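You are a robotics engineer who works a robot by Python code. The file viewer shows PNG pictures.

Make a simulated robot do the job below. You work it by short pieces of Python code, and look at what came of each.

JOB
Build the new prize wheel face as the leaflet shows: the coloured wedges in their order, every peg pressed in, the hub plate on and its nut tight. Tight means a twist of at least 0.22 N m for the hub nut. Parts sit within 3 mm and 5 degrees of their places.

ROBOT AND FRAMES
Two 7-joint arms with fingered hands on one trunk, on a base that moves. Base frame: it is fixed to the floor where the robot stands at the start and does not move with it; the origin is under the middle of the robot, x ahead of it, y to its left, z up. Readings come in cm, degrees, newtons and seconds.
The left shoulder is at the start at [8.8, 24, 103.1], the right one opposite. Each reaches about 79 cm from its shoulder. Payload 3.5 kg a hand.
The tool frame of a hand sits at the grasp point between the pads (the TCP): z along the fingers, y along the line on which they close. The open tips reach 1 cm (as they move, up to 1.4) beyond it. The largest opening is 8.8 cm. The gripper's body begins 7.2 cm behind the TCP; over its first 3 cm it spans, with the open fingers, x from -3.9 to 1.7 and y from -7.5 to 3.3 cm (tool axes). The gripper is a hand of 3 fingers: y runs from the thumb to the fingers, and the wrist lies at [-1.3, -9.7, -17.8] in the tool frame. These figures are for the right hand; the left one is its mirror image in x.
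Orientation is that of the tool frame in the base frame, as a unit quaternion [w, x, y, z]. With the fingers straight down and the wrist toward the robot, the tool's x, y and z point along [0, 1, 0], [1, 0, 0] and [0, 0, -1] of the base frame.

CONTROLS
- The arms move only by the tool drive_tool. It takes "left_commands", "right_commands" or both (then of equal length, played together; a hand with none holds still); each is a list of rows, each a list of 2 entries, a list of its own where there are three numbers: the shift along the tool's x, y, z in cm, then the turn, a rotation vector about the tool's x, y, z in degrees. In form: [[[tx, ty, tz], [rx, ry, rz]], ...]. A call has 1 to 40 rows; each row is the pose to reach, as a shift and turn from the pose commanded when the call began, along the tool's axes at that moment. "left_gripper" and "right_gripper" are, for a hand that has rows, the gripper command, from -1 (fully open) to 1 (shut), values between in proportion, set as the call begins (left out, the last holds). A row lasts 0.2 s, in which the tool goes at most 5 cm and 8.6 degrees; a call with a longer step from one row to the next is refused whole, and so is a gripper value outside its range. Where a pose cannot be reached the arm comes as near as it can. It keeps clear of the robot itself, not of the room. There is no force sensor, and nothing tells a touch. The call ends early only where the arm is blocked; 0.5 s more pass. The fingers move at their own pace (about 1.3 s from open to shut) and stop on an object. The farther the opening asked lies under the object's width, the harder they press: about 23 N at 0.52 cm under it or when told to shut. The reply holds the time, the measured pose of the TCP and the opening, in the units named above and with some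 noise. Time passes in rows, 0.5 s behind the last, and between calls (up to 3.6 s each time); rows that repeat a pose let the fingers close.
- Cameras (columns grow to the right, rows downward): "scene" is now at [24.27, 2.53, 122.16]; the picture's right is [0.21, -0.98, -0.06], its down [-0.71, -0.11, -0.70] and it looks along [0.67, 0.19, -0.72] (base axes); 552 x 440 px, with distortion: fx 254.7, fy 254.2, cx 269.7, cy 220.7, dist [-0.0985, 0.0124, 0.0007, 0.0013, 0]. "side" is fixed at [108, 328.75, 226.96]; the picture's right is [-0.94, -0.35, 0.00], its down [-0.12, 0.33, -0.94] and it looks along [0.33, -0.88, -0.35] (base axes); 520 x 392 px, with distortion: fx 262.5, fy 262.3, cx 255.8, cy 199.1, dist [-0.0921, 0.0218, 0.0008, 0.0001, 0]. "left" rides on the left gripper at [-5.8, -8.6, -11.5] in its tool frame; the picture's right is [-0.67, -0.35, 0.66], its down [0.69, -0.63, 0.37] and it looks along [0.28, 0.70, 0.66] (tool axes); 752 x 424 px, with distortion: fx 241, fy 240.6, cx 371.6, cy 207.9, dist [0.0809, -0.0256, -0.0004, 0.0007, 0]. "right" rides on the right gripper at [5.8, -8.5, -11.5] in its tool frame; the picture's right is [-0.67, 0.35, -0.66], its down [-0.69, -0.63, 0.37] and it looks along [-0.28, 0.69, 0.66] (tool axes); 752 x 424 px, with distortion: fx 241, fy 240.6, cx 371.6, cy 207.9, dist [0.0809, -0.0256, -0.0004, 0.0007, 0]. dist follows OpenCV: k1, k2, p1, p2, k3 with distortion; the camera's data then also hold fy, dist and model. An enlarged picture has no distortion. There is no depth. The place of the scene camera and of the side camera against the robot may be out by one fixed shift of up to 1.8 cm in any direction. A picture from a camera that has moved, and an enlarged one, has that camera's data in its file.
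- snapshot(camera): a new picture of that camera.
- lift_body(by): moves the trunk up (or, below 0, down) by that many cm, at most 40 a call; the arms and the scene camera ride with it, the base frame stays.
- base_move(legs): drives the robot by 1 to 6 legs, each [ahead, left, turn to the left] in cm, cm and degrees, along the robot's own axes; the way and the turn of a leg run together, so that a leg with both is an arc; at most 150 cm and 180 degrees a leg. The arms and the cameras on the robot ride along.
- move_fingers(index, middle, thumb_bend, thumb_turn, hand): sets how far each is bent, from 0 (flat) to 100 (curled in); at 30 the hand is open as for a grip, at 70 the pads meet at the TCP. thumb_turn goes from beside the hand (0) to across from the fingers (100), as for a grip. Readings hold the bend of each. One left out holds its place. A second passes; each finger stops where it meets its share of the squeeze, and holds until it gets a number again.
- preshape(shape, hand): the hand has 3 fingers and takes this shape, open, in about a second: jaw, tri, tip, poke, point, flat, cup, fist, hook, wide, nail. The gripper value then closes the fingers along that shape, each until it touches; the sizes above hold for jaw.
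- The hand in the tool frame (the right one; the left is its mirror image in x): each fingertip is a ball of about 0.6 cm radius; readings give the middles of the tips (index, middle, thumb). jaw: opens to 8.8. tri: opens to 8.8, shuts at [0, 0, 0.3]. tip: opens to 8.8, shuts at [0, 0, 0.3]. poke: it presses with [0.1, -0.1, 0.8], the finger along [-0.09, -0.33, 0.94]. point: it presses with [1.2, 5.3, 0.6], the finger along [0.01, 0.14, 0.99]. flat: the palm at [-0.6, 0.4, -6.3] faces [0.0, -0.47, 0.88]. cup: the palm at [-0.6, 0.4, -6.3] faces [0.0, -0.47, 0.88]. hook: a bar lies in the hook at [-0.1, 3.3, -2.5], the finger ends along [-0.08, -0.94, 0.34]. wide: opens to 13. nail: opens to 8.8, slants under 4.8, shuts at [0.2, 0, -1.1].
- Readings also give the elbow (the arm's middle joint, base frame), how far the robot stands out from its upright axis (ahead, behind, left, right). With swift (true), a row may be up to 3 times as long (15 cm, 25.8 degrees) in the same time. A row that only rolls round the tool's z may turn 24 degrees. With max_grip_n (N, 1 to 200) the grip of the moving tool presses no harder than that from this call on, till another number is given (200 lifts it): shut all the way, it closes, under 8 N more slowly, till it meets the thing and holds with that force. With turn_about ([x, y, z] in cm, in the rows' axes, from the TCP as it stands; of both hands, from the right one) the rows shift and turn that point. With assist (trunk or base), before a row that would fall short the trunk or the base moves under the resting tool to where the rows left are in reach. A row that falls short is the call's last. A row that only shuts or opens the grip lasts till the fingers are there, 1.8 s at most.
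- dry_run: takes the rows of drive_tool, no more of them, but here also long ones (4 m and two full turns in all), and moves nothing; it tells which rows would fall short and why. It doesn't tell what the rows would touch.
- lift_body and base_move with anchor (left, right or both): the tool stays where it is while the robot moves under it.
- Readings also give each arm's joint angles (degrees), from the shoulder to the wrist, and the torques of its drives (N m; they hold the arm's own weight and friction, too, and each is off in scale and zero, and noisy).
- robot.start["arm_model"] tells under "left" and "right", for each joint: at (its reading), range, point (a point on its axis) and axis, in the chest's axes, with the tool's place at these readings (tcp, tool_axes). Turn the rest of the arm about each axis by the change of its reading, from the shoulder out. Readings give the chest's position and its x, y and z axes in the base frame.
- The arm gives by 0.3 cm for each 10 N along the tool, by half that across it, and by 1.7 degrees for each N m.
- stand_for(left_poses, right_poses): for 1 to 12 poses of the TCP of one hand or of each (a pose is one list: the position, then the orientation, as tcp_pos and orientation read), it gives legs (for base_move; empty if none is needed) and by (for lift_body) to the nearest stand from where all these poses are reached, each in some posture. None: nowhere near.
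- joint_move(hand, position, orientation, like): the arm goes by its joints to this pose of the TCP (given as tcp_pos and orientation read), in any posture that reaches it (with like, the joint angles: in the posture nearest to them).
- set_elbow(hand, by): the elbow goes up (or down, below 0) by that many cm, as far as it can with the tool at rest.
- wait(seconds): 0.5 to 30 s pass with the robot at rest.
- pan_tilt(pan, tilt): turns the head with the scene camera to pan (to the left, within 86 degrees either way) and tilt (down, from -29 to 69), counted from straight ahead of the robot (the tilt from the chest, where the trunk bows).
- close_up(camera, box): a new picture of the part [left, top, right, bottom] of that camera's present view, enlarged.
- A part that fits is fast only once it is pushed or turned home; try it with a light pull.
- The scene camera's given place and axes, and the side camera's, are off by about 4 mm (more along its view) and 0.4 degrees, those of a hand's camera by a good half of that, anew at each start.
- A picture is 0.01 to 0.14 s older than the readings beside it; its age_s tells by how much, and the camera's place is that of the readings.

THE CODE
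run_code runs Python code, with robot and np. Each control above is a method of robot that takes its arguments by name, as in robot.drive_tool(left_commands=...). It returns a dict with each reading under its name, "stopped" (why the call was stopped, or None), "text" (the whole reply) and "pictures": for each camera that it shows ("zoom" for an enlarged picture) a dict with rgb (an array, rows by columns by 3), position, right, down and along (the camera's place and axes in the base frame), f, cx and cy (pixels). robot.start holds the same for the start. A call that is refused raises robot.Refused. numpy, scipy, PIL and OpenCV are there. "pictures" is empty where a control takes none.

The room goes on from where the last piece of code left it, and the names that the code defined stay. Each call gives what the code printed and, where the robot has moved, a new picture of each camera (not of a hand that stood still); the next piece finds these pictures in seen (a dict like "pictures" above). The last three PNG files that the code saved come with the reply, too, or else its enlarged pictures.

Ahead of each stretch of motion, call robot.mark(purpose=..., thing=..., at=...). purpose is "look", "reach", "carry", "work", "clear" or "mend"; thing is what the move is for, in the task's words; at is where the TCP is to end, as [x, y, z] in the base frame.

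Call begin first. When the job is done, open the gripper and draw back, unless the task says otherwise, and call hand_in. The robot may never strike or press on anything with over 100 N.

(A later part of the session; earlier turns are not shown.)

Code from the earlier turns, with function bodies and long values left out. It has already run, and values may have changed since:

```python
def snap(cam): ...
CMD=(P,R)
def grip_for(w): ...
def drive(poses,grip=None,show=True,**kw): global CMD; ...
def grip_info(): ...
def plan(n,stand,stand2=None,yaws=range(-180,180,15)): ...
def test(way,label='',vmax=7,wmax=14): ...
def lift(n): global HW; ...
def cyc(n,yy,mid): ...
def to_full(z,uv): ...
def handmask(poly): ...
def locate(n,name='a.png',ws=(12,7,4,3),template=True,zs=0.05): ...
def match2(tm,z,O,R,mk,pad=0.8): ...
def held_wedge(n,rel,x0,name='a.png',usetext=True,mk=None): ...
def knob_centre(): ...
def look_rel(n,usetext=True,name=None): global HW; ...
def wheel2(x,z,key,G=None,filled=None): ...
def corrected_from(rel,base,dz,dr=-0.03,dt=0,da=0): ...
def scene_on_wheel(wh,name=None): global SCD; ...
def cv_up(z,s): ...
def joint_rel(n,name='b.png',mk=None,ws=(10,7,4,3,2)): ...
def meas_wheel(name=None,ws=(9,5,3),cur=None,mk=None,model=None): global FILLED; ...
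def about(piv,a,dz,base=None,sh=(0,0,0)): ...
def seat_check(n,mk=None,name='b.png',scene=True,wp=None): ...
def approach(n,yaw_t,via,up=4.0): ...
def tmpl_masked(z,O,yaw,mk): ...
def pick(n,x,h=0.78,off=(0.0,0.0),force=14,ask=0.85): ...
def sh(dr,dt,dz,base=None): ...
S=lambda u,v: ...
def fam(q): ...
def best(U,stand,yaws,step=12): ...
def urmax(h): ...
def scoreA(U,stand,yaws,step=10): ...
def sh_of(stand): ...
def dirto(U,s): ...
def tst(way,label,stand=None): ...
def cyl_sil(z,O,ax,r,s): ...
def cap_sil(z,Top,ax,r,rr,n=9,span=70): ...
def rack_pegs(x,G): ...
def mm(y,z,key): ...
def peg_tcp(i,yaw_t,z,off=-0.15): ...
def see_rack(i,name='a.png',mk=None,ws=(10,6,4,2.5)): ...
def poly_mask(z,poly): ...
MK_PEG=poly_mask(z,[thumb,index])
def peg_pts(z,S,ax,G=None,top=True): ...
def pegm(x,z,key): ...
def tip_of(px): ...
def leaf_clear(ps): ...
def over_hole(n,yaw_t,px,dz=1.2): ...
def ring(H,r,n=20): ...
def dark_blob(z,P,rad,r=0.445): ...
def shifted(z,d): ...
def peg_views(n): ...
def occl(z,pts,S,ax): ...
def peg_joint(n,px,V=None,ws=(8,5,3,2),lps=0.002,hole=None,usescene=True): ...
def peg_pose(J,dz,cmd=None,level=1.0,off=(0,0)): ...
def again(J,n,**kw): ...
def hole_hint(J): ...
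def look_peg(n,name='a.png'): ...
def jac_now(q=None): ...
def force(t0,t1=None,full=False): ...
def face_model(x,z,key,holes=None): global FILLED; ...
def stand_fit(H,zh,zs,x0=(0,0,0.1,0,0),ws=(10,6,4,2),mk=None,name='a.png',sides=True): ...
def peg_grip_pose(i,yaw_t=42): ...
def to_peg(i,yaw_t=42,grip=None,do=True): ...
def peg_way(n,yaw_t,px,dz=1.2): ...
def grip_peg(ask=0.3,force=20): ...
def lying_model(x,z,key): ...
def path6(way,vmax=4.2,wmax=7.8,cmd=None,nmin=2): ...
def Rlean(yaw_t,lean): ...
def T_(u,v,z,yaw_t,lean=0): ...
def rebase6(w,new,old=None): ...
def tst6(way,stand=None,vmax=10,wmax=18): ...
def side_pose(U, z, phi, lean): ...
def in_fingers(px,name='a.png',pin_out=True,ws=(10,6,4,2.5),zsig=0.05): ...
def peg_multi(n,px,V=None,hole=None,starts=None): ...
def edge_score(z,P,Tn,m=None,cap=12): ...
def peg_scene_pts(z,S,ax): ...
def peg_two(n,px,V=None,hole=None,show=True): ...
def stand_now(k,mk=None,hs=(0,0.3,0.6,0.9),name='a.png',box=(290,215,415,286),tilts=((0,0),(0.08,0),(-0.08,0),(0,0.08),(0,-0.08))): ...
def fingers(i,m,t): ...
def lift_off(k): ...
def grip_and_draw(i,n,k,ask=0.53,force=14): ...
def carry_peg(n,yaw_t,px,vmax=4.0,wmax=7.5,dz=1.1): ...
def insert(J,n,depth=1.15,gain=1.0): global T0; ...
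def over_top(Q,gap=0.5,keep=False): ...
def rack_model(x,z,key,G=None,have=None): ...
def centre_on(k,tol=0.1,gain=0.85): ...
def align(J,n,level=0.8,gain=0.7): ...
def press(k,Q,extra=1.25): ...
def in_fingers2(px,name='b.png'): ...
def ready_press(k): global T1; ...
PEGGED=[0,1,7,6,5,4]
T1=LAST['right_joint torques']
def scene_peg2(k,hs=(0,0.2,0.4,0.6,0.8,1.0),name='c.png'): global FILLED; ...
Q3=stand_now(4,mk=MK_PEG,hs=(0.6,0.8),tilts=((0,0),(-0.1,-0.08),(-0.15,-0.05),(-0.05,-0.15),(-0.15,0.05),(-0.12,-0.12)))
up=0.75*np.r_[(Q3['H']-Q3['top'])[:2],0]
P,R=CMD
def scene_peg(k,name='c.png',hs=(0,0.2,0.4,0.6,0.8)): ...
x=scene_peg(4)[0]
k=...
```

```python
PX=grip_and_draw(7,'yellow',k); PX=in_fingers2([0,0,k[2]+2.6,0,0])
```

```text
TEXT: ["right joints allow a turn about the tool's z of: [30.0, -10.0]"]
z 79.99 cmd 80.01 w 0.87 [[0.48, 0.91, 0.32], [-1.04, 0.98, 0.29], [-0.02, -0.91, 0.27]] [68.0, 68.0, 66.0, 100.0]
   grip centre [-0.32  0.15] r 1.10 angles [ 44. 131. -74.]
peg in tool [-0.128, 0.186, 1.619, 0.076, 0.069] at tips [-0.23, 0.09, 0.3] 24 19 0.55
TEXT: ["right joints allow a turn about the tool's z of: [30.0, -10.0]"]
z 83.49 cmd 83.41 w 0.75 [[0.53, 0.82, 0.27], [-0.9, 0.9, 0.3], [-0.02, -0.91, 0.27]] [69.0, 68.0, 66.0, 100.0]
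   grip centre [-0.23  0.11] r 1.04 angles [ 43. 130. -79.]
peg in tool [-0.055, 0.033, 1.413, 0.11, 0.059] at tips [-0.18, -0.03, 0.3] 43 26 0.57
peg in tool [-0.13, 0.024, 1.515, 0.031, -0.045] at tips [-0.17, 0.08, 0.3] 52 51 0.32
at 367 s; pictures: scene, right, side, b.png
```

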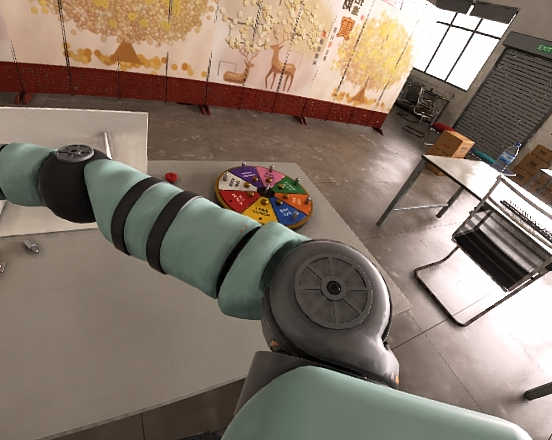

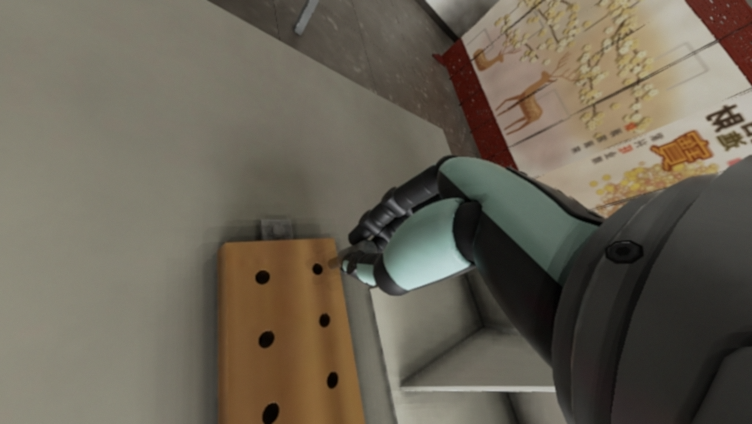

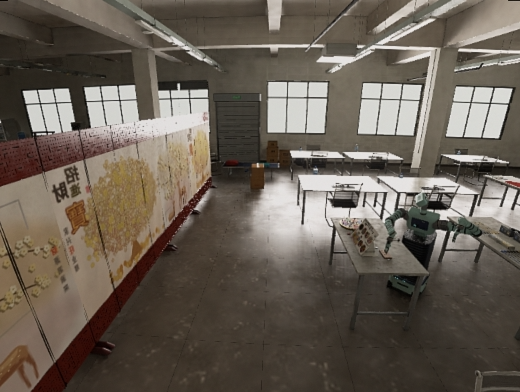

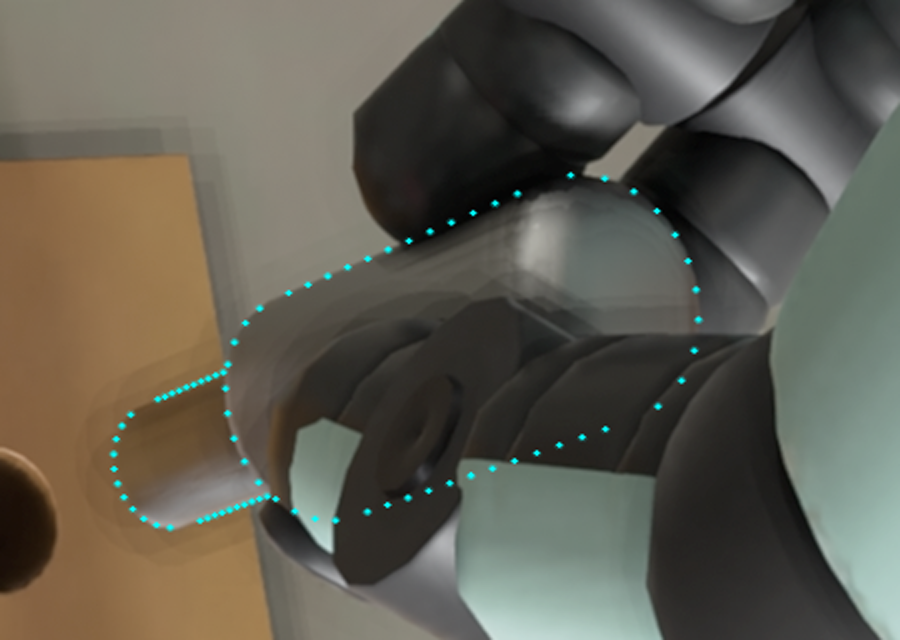

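```python
HCOR=np.array([0.0,0.08,0]); pxh=PX.copy(); pxh[3:]*=0.6
carry_peg('yellow',-60,pxh)
J=peg_two('yellow',PX)
```

```text
20 every row is in reach {'tcp': 4.4, 'cam': 7.5, 'wrist': 8.9, 'body': 2.6}
TEXT: ["right joints allow a turn about the tool's z of: [310.0, -70.0]"]
z 83.36 cmd 83.3 w 0.76 [[0.53, 0.82, 0.27], [-0.9, 0.9, 0.3], [-0.01, -1.03, 0.29]] [69.0, 68.0, 67.0, 100.0]
[85.5, 133.0, -101.7, 122.6, -144.3, 90.8, -84.1]
hand only [(32.5, [-0.22, 0.03, 1.53, 0.0, -0.02]), (32.5, [-0.22, 0.03, 1.53, 0.0, -0.02]), (32.5, [-0.22, 0.03, 1.53, 0.0, -0.02])]
scene [(33.9, 0.15, -0.1), (32.9, -0.1, 0.2), (32.8, 0.2, -0.1)]
peg in tool [-0.235, 0.05, 1.563, 0.002, -0.026] lp 1.50 hole [84.5, -3.33, 79.19] scene d [-0.19, -0.41, 0.3] 125 117 0.46
   tip-hole [-0.046, -0.117, 1.106] in tool axes [-0.136, 0.072, -1.103] tilt deg [-0.5, -0.6]
at 373 s; pictures: scene, right, side, a.png
```

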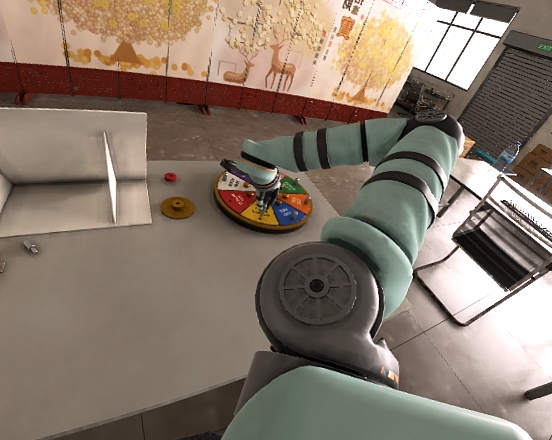

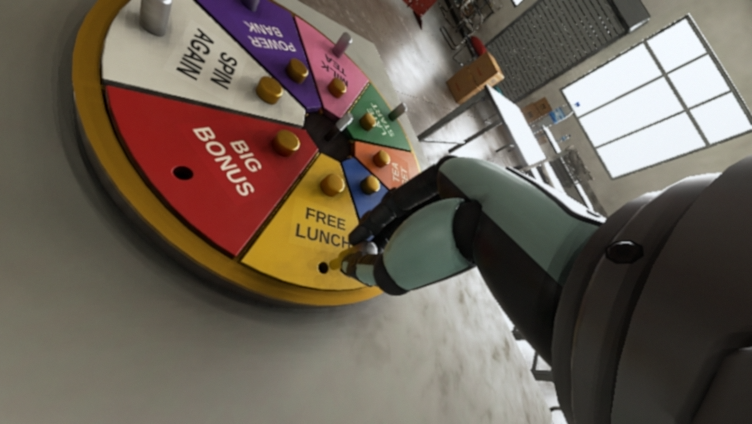

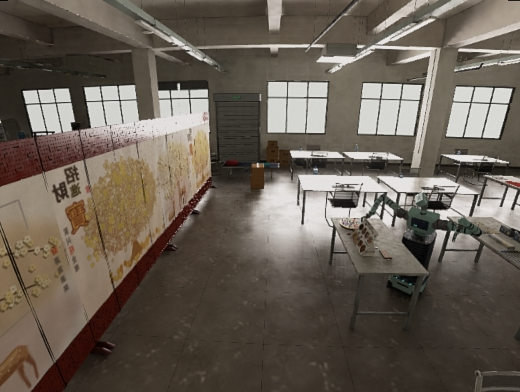

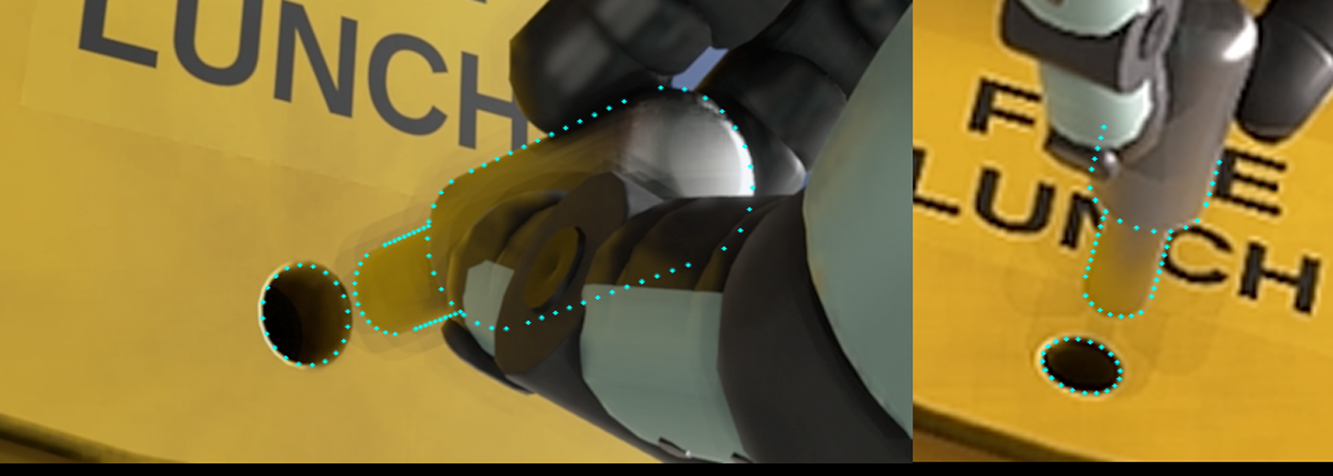

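```python
J2=align(J,'yellow',level=0.5,gain=0.85)
```

```text
every row is in reach
TEXT: ["right joints allow a turn about the tool's z of: [360.0, -70.0]"]
z 82.44 cmd 82.42 w 0.73 [[0.44, 0.66, 0.33], [-1.01, 0.85, 0.4], [0.01, -0.87, 0.2]] [70.0, 67.0, 67.0, 100.0]
hand only [(30.6, [-0.29, 0.14, 1.66, 0.01, -0.06]), (30.5, [-0.27, 0.12, 1.63, 0.01, -0.06]), (26.2, [-0.34, 0.22, 1.99, 0.09, -0.18])]
scene [(33.1, -0.15, 0.0), (32.9, -0.05, -0.1), (32.9, -0.25, 0.1)]
peg in tool [-0.267, 0.108, 1.615, 0.014, -0.057] lp 1.50 hole [84.66, -3.36, 79.11] scene d [-0.29, -0.35, 0.45] 117 112 0.42
   tip-hole [-0.032, 0.03, 0.275] in tool axes [-0.003, -0.036, -0.276] tilt deg [-1.3, 1.0]
at 374 s; pictures: scene, right, side, a.png
```

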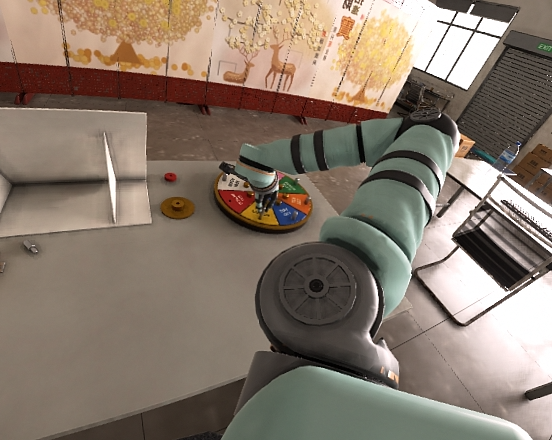

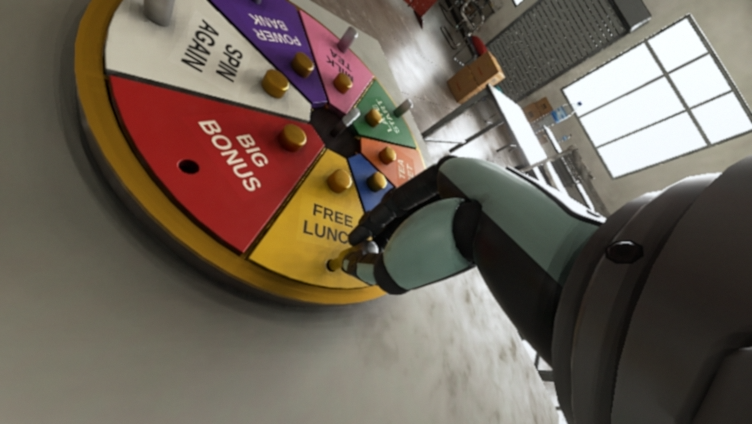

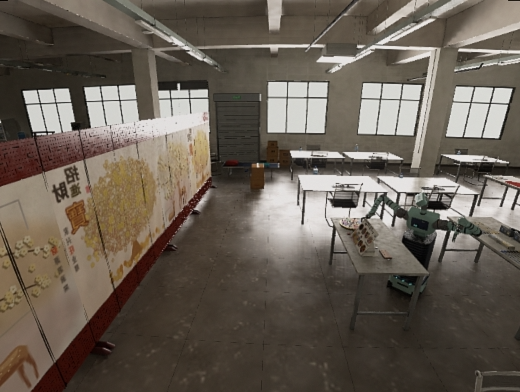

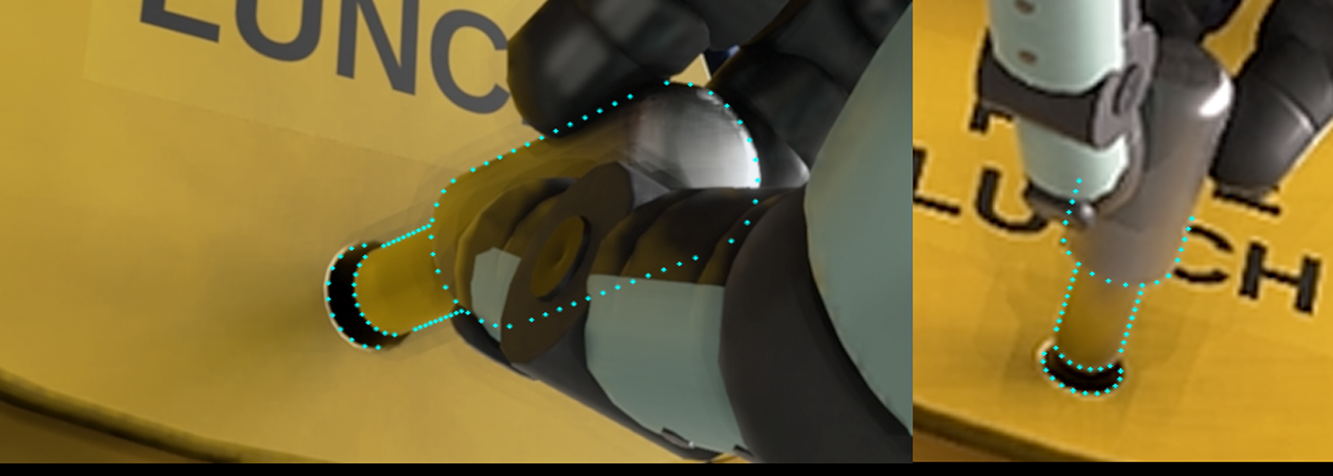

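```python
import inspect
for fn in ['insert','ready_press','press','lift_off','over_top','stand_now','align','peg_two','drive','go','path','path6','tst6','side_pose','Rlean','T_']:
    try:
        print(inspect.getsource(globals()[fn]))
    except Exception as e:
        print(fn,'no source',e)
print(J2)
from PIL import Image
p=snap('right')
Image.fromarray(p['rgb']).save('r.png')
```

```text
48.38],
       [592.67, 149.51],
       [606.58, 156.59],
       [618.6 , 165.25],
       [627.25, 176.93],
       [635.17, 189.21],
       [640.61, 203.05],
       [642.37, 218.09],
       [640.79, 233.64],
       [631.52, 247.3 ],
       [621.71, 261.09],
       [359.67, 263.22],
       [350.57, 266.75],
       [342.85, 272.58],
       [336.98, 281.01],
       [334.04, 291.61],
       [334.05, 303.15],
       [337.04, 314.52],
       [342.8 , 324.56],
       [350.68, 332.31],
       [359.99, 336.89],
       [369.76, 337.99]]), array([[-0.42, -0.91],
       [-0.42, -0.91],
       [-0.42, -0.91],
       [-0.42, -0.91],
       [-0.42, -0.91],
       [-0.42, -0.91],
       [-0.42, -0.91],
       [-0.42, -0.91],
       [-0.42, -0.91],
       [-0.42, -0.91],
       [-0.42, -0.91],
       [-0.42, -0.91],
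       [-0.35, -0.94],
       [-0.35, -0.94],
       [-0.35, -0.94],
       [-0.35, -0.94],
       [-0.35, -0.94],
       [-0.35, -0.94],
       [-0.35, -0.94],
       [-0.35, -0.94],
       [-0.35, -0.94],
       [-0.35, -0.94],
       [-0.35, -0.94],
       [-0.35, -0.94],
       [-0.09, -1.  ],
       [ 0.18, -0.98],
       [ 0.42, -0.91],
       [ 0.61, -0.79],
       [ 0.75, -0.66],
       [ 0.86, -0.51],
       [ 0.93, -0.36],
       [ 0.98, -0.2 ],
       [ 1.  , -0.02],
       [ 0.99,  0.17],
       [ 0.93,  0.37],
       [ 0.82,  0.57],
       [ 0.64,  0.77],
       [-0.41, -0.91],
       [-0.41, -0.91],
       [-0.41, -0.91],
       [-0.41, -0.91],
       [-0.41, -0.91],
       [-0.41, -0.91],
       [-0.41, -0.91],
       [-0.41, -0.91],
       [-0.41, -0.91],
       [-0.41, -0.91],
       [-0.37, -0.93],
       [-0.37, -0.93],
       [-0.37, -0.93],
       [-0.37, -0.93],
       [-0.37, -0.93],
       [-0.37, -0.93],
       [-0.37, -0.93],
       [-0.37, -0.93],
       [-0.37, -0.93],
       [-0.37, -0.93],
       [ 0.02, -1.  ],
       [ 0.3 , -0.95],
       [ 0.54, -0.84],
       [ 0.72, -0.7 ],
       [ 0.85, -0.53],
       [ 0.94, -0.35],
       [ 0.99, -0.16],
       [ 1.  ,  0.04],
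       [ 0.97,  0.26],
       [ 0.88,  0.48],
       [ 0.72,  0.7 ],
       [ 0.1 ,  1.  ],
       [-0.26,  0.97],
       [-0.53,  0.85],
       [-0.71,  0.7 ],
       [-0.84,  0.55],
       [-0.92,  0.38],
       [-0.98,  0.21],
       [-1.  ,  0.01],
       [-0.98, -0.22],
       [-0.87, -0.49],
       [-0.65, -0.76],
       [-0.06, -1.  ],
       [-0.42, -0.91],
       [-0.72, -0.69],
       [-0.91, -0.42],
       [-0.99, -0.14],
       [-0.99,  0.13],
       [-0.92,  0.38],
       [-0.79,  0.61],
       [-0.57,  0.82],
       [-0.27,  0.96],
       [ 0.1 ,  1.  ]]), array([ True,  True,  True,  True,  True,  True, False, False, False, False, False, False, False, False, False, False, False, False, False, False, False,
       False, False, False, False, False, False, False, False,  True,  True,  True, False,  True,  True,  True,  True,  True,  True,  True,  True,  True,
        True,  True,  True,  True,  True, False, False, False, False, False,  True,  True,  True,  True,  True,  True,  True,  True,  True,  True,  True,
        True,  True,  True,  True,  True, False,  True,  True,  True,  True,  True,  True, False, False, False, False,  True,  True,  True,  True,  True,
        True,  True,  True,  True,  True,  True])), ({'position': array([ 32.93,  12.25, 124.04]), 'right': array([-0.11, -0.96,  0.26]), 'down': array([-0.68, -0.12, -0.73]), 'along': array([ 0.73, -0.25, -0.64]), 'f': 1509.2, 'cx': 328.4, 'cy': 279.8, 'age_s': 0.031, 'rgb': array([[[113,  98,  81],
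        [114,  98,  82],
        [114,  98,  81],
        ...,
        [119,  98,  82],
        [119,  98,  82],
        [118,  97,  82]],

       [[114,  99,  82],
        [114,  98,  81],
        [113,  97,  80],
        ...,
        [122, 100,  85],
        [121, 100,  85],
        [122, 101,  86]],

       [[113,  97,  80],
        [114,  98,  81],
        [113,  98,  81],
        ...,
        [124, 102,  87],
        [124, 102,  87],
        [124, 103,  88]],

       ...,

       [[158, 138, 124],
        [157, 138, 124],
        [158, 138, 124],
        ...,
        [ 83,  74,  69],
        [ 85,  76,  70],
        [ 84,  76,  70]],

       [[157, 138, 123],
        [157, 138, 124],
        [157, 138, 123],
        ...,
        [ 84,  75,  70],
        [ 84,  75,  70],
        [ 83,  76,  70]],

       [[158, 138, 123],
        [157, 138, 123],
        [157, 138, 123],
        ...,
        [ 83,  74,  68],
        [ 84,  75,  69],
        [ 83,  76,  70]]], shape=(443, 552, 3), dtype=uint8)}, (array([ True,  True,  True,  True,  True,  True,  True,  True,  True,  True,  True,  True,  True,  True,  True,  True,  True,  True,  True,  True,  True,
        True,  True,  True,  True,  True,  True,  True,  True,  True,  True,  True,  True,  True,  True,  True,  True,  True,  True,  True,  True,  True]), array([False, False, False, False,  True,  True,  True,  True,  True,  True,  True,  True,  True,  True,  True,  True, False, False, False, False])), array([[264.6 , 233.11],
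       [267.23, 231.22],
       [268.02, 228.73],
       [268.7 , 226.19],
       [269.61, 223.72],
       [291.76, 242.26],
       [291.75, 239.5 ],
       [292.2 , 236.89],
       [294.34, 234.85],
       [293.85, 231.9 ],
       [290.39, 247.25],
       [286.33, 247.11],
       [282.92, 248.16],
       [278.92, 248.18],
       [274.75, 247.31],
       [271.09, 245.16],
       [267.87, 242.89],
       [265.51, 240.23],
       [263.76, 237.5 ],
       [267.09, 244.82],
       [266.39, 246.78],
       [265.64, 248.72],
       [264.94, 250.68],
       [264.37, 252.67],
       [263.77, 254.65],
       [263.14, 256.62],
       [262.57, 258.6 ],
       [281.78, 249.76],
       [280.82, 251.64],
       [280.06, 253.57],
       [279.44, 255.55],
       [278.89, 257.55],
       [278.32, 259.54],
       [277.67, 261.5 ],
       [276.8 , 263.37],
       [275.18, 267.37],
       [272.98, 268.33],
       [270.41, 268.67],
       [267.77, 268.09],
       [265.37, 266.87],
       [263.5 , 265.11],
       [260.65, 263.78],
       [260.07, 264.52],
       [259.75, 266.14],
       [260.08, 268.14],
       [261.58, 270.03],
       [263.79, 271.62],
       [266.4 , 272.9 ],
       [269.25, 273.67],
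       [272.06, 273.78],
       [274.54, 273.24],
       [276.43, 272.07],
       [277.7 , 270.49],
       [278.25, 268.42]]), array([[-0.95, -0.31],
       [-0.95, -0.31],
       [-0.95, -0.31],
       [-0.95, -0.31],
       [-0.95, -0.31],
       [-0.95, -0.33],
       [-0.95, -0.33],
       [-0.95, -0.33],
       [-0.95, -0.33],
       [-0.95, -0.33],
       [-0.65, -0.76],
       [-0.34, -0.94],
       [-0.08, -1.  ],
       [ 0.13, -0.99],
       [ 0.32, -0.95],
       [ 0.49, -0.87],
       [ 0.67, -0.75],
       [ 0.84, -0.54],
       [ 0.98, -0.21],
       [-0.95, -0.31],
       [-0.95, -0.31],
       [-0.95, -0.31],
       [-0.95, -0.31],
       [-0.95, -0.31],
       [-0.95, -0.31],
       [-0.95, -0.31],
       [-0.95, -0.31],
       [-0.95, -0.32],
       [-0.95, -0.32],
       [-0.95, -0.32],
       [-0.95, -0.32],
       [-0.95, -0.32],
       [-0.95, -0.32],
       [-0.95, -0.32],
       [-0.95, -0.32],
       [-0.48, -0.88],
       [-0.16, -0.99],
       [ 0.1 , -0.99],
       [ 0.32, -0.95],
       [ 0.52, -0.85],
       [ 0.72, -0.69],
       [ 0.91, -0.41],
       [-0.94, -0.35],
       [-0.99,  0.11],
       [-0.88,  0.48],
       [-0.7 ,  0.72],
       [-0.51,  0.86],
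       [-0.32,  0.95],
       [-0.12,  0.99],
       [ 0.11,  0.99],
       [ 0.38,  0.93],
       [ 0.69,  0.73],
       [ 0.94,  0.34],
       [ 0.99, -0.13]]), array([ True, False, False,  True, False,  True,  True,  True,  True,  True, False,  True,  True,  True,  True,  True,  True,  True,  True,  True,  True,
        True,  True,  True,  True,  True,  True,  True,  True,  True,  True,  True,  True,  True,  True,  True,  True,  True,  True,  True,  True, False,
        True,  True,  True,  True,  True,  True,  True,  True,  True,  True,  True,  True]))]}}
at 374 s; pictures: r.png
```

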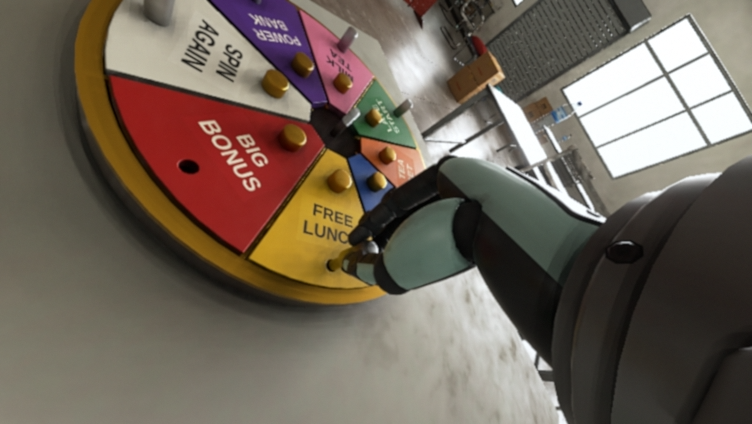

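```python
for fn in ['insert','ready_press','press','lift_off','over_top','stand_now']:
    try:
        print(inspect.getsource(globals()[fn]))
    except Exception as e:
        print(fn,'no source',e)
Image.fromarray(p['rgb'][:50,:50]).save('r.png')
```

```text
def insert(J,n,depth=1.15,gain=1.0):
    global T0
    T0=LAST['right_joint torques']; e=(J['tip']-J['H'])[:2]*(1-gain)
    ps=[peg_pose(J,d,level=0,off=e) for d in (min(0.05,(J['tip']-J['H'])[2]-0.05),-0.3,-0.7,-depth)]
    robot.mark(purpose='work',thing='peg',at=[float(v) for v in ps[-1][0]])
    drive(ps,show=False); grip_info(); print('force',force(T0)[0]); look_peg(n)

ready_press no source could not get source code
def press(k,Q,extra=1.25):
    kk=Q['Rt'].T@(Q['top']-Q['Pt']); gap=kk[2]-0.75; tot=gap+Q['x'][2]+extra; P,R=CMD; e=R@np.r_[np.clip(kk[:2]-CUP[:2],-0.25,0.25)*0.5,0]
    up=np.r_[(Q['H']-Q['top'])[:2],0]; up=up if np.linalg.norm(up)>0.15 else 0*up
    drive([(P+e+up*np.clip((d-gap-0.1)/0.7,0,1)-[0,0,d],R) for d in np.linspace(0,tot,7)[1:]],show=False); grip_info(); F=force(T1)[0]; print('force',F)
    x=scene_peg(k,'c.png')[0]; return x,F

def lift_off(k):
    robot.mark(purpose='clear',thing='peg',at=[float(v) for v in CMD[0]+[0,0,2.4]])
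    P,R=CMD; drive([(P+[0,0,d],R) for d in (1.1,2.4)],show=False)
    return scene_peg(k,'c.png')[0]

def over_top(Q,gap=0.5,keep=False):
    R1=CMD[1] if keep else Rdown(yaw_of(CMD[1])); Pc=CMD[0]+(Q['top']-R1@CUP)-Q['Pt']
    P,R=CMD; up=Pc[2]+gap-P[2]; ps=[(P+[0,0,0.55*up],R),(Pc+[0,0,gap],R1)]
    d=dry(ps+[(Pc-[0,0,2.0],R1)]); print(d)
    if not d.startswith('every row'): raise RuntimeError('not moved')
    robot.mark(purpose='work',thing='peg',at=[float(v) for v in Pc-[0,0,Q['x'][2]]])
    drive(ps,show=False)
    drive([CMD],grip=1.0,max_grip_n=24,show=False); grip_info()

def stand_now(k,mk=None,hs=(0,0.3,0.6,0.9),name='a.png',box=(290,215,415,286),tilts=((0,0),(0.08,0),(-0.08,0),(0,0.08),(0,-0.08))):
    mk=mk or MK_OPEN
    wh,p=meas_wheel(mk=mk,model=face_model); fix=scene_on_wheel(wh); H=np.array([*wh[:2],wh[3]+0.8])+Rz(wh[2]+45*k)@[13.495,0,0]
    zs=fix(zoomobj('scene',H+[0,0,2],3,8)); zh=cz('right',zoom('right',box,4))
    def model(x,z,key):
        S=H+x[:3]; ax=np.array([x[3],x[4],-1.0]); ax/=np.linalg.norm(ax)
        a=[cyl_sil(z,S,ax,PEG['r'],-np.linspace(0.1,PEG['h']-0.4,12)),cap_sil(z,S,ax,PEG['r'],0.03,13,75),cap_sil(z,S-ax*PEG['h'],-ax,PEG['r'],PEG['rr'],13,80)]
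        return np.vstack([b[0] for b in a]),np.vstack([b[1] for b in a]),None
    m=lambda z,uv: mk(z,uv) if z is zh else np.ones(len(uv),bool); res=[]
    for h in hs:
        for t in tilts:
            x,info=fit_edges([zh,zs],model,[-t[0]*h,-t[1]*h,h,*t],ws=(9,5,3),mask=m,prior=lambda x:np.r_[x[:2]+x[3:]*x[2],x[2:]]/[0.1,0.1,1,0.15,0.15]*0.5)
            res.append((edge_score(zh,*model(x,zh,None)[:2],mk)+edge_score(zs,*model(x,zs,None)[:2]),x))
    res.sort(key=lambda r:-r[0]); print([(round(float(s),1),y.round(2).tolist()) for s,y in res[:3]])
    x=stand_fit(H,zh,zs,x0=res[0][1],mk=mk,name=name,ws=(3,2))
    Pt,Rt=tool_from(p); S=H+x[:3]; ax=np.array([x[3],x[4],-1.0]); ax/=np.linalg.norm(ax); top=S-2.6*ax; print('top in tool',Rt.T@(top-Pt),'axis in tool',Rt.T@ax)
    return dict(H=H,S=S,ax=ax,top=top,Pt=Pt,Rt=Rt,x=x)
at 374 s; pictures: r.png
```

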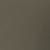

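```python
insert(J2,'yellow',gain=0.9,depth=1.1)
```

```text
TEXT: ["right joints allow a turn about the tool's z of: [360.0, -70.0]"]
z 81.3 cmd 81.04 w 0.67 [[0.63, 0.7, 0.28], [-0.87, 0.93, 0.36], [0.01, -0.87, 0.2]] [70.0, 67.0, 67.0, 100.0]
force [-0.48 -0.17  5.43]
at 375 s; pictures: scene, right, side, a.png
```

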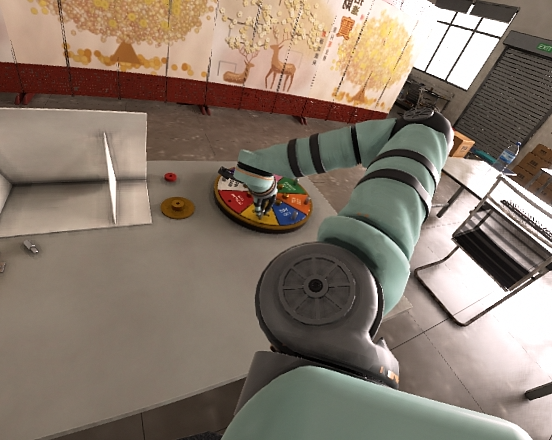

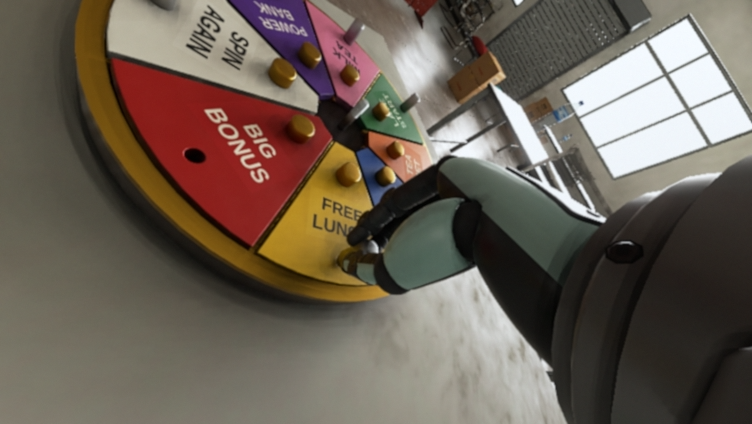

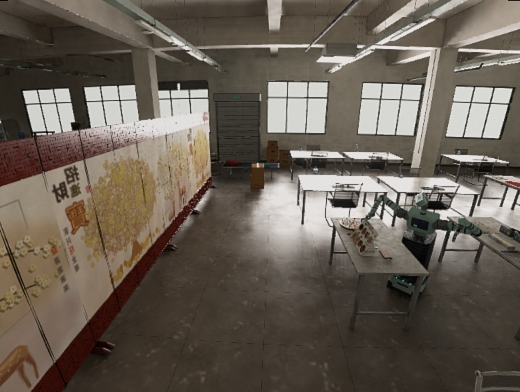

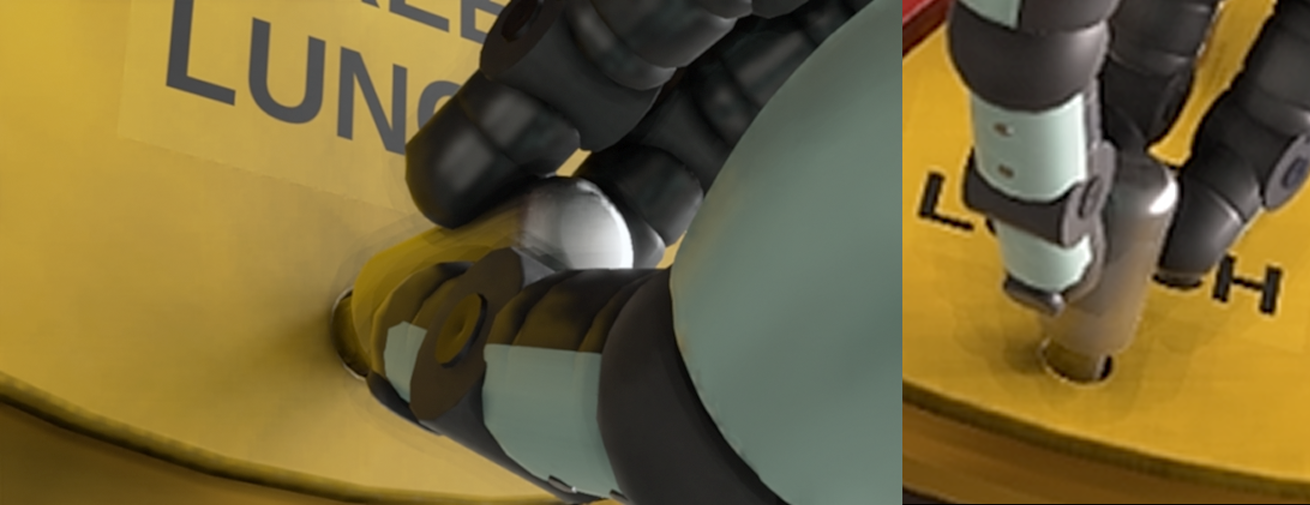

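```python
PEGGED.append(3)
Q2,ok=ready_press(3)
print(ok)
```

```text
TEXT: ["right joints allow a turn about the tool's z of: [360.0, -70.0]"]
z 81.14 cmd 81.04 w 2.0 [[0.51, 1.57, 0.2], [-0.97, 1.63, 0.25], [-0.01, -1.58, 0.25]] [61.0, 61.0, 61.0, 100.0]
wheel [97.943, -6.416, 32.292, 78.232] 111 90 0.37 [90, 90, 90, 89, 89, 89, 88, 88, 88, 88, 71]
scene on wheel [-0.06  0.51 -0.18  0.04  0.06 -0.  ] 118 109 0.34
[(63.6, [-0.16, 0.14, 0.7, -0.01, 0.02]), (63.5, [-0.16, 0.14, 0.7, -0.01, 0.02]), (63.5, [-0.16, 0.14, 0.7, -0.01, 0.02])]
shoulder-hole [-0.156, 0.132, 0.699] tilt [-0.5, 1.1] 70 63 0.5
top in tool [-0.28  0.18 -1.22] axis in tool [ 0.02 -0.04  1.  ]
every row is in reach
TEXT: ["right joints allow a turn about the tool's z of: [320.0, -70.0]"]
TEXT: ["right joints allow a turn about the tool's z of: [320.0, -70.0]"]
z 83.57 cmd 83.5 w 0.01 [[0.52, 0.25, 0.42], [-0.92, 0.15, 0.29], [0.0, -0.58, 0.23]] [69.0, 71.0, 70.0, 100.0]
wheel [97.795, -6.357, 32.317, 78.268] 177 163 0.45 [163, 163, 163, 158, 158, 158, 158, 158, 158, 140, 124]
scene on wheel [ 0.09  0.45 -0.2   0.04  0.06 -0.  ] 122 111 0.38
[(63.0, [0.01, 0.01, 0.61, 0.0, -0.01]), (63.0, [0.01, 0.01, 0.61, 0.0, -0.01]), (62.9, [0.01, 0.01, 0.61, 0.0, -0.01])]
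shoulder-hole [0.009, 0.006, 0.608] tilt [0.1, -0.8] 83 78 0.45
top in tool [-0.14 -0.09  1.18] axis in tool [-0.01  0.01  1.  ]
True
at 378 s; pictures: scene, right, side, a.png, b.png
```

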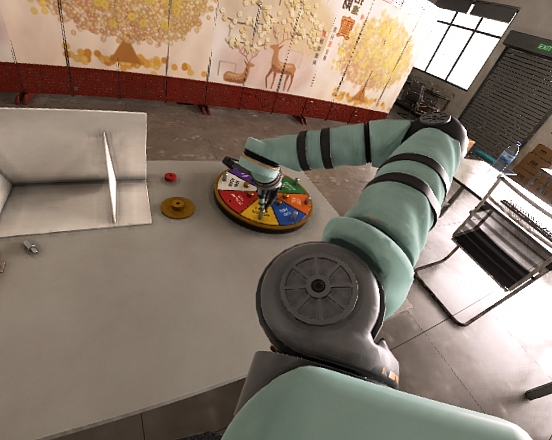

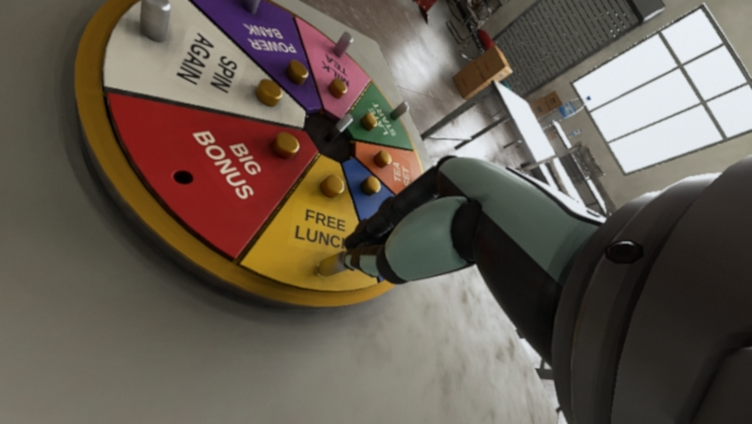

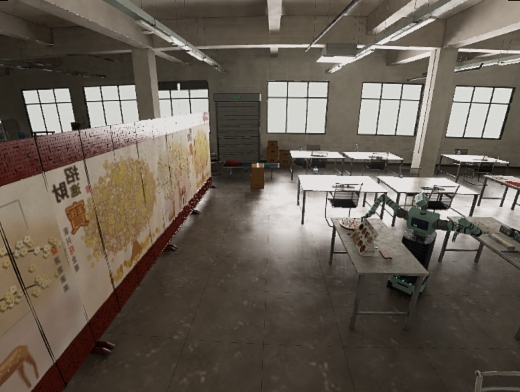

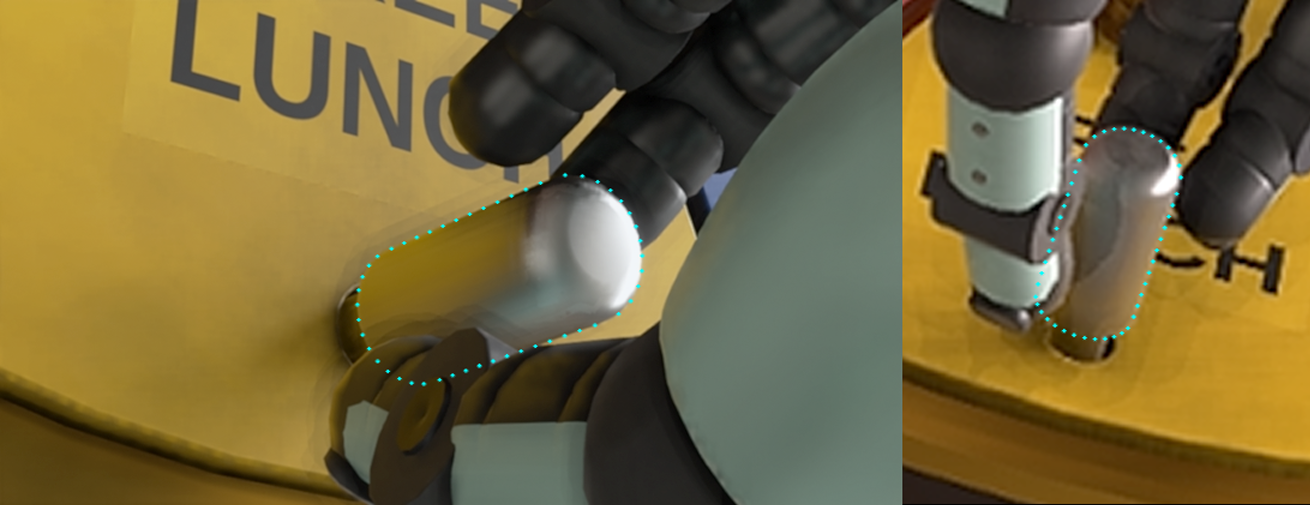

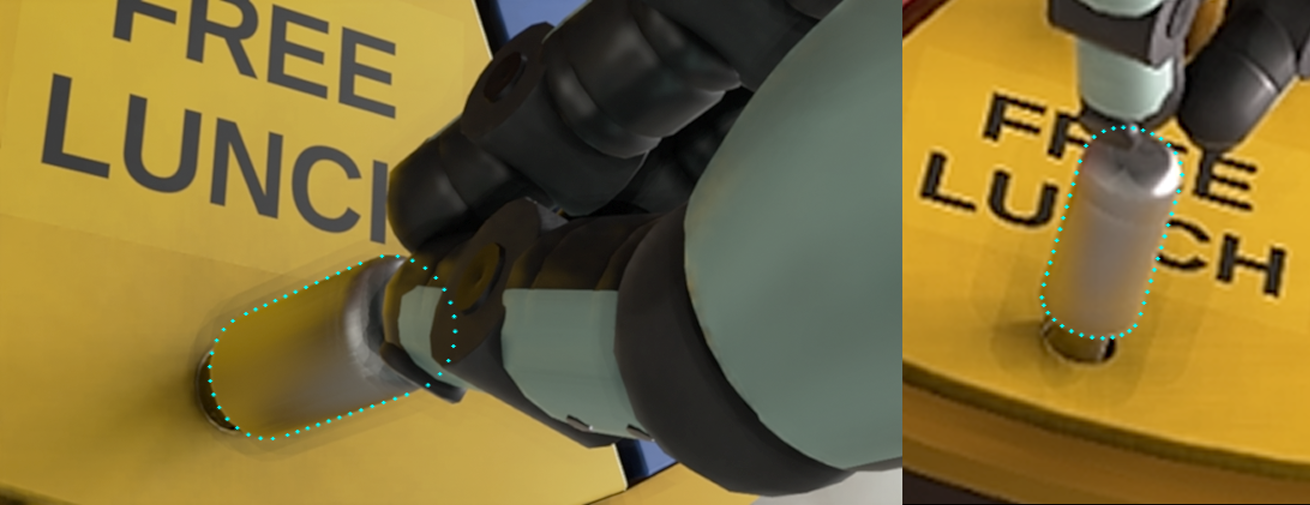

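```python
x,F=press(3,Q2,extra=0.9)
print(x,F)
```

```text
TEXT: ["right joints allow a turn about the tool's z of: [360.0, -70.0]"]
z 82.11 cmd 81.56 w 0.01 [[0.84, -0.2, 0.03], [-1.03, -0.14, 0.1], [0.02, 0.32, -0.01]] [72.0, 73.0, 73.0, 100.0]
force [ 1.18  0.66 13.96]
scene on wheel [ 0.11  0.38 -0.32  0.04  0.06 -0.  ] 131 118 0.35
scene peg yellow side 0.032 height -0.017 lean -0.8 46 43 0.51
[ 0.03 -0.02 -0.01] [ 1.18  0.66 13.96]
at 380 s; pictures: scene, right, side, c.png
```

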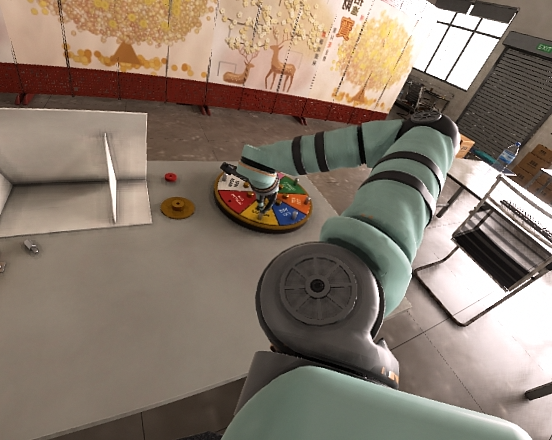

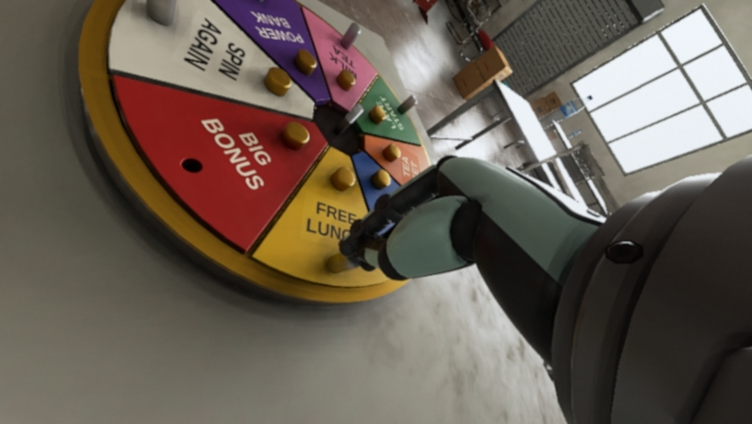

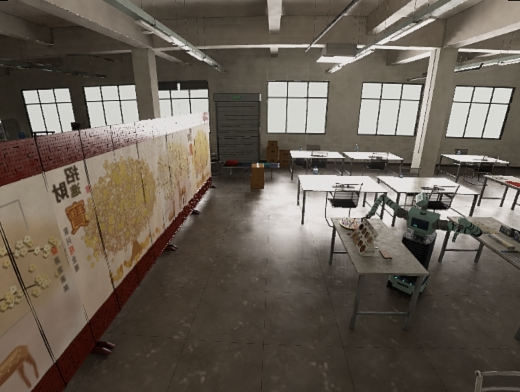

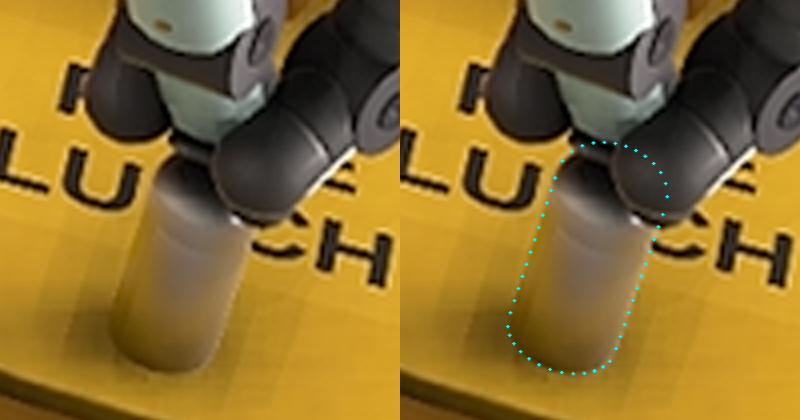

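```python
x=lift_off(3); print(x)
```

```text
TEXT: ["right joints allow a turn about the tool's z of: [310.0, -70.0]"]
scene on wheel [ 0.12  0.38 -0.33  0.04  0.06 -0.  ] 124 117 0.31
scene peg yellow side 0.026 height 0.018 lean -0.5 51 50 0.33
[ 0.03  0.02 -0.01]
at 381 s; pictures: scene, right, side, c.png
```

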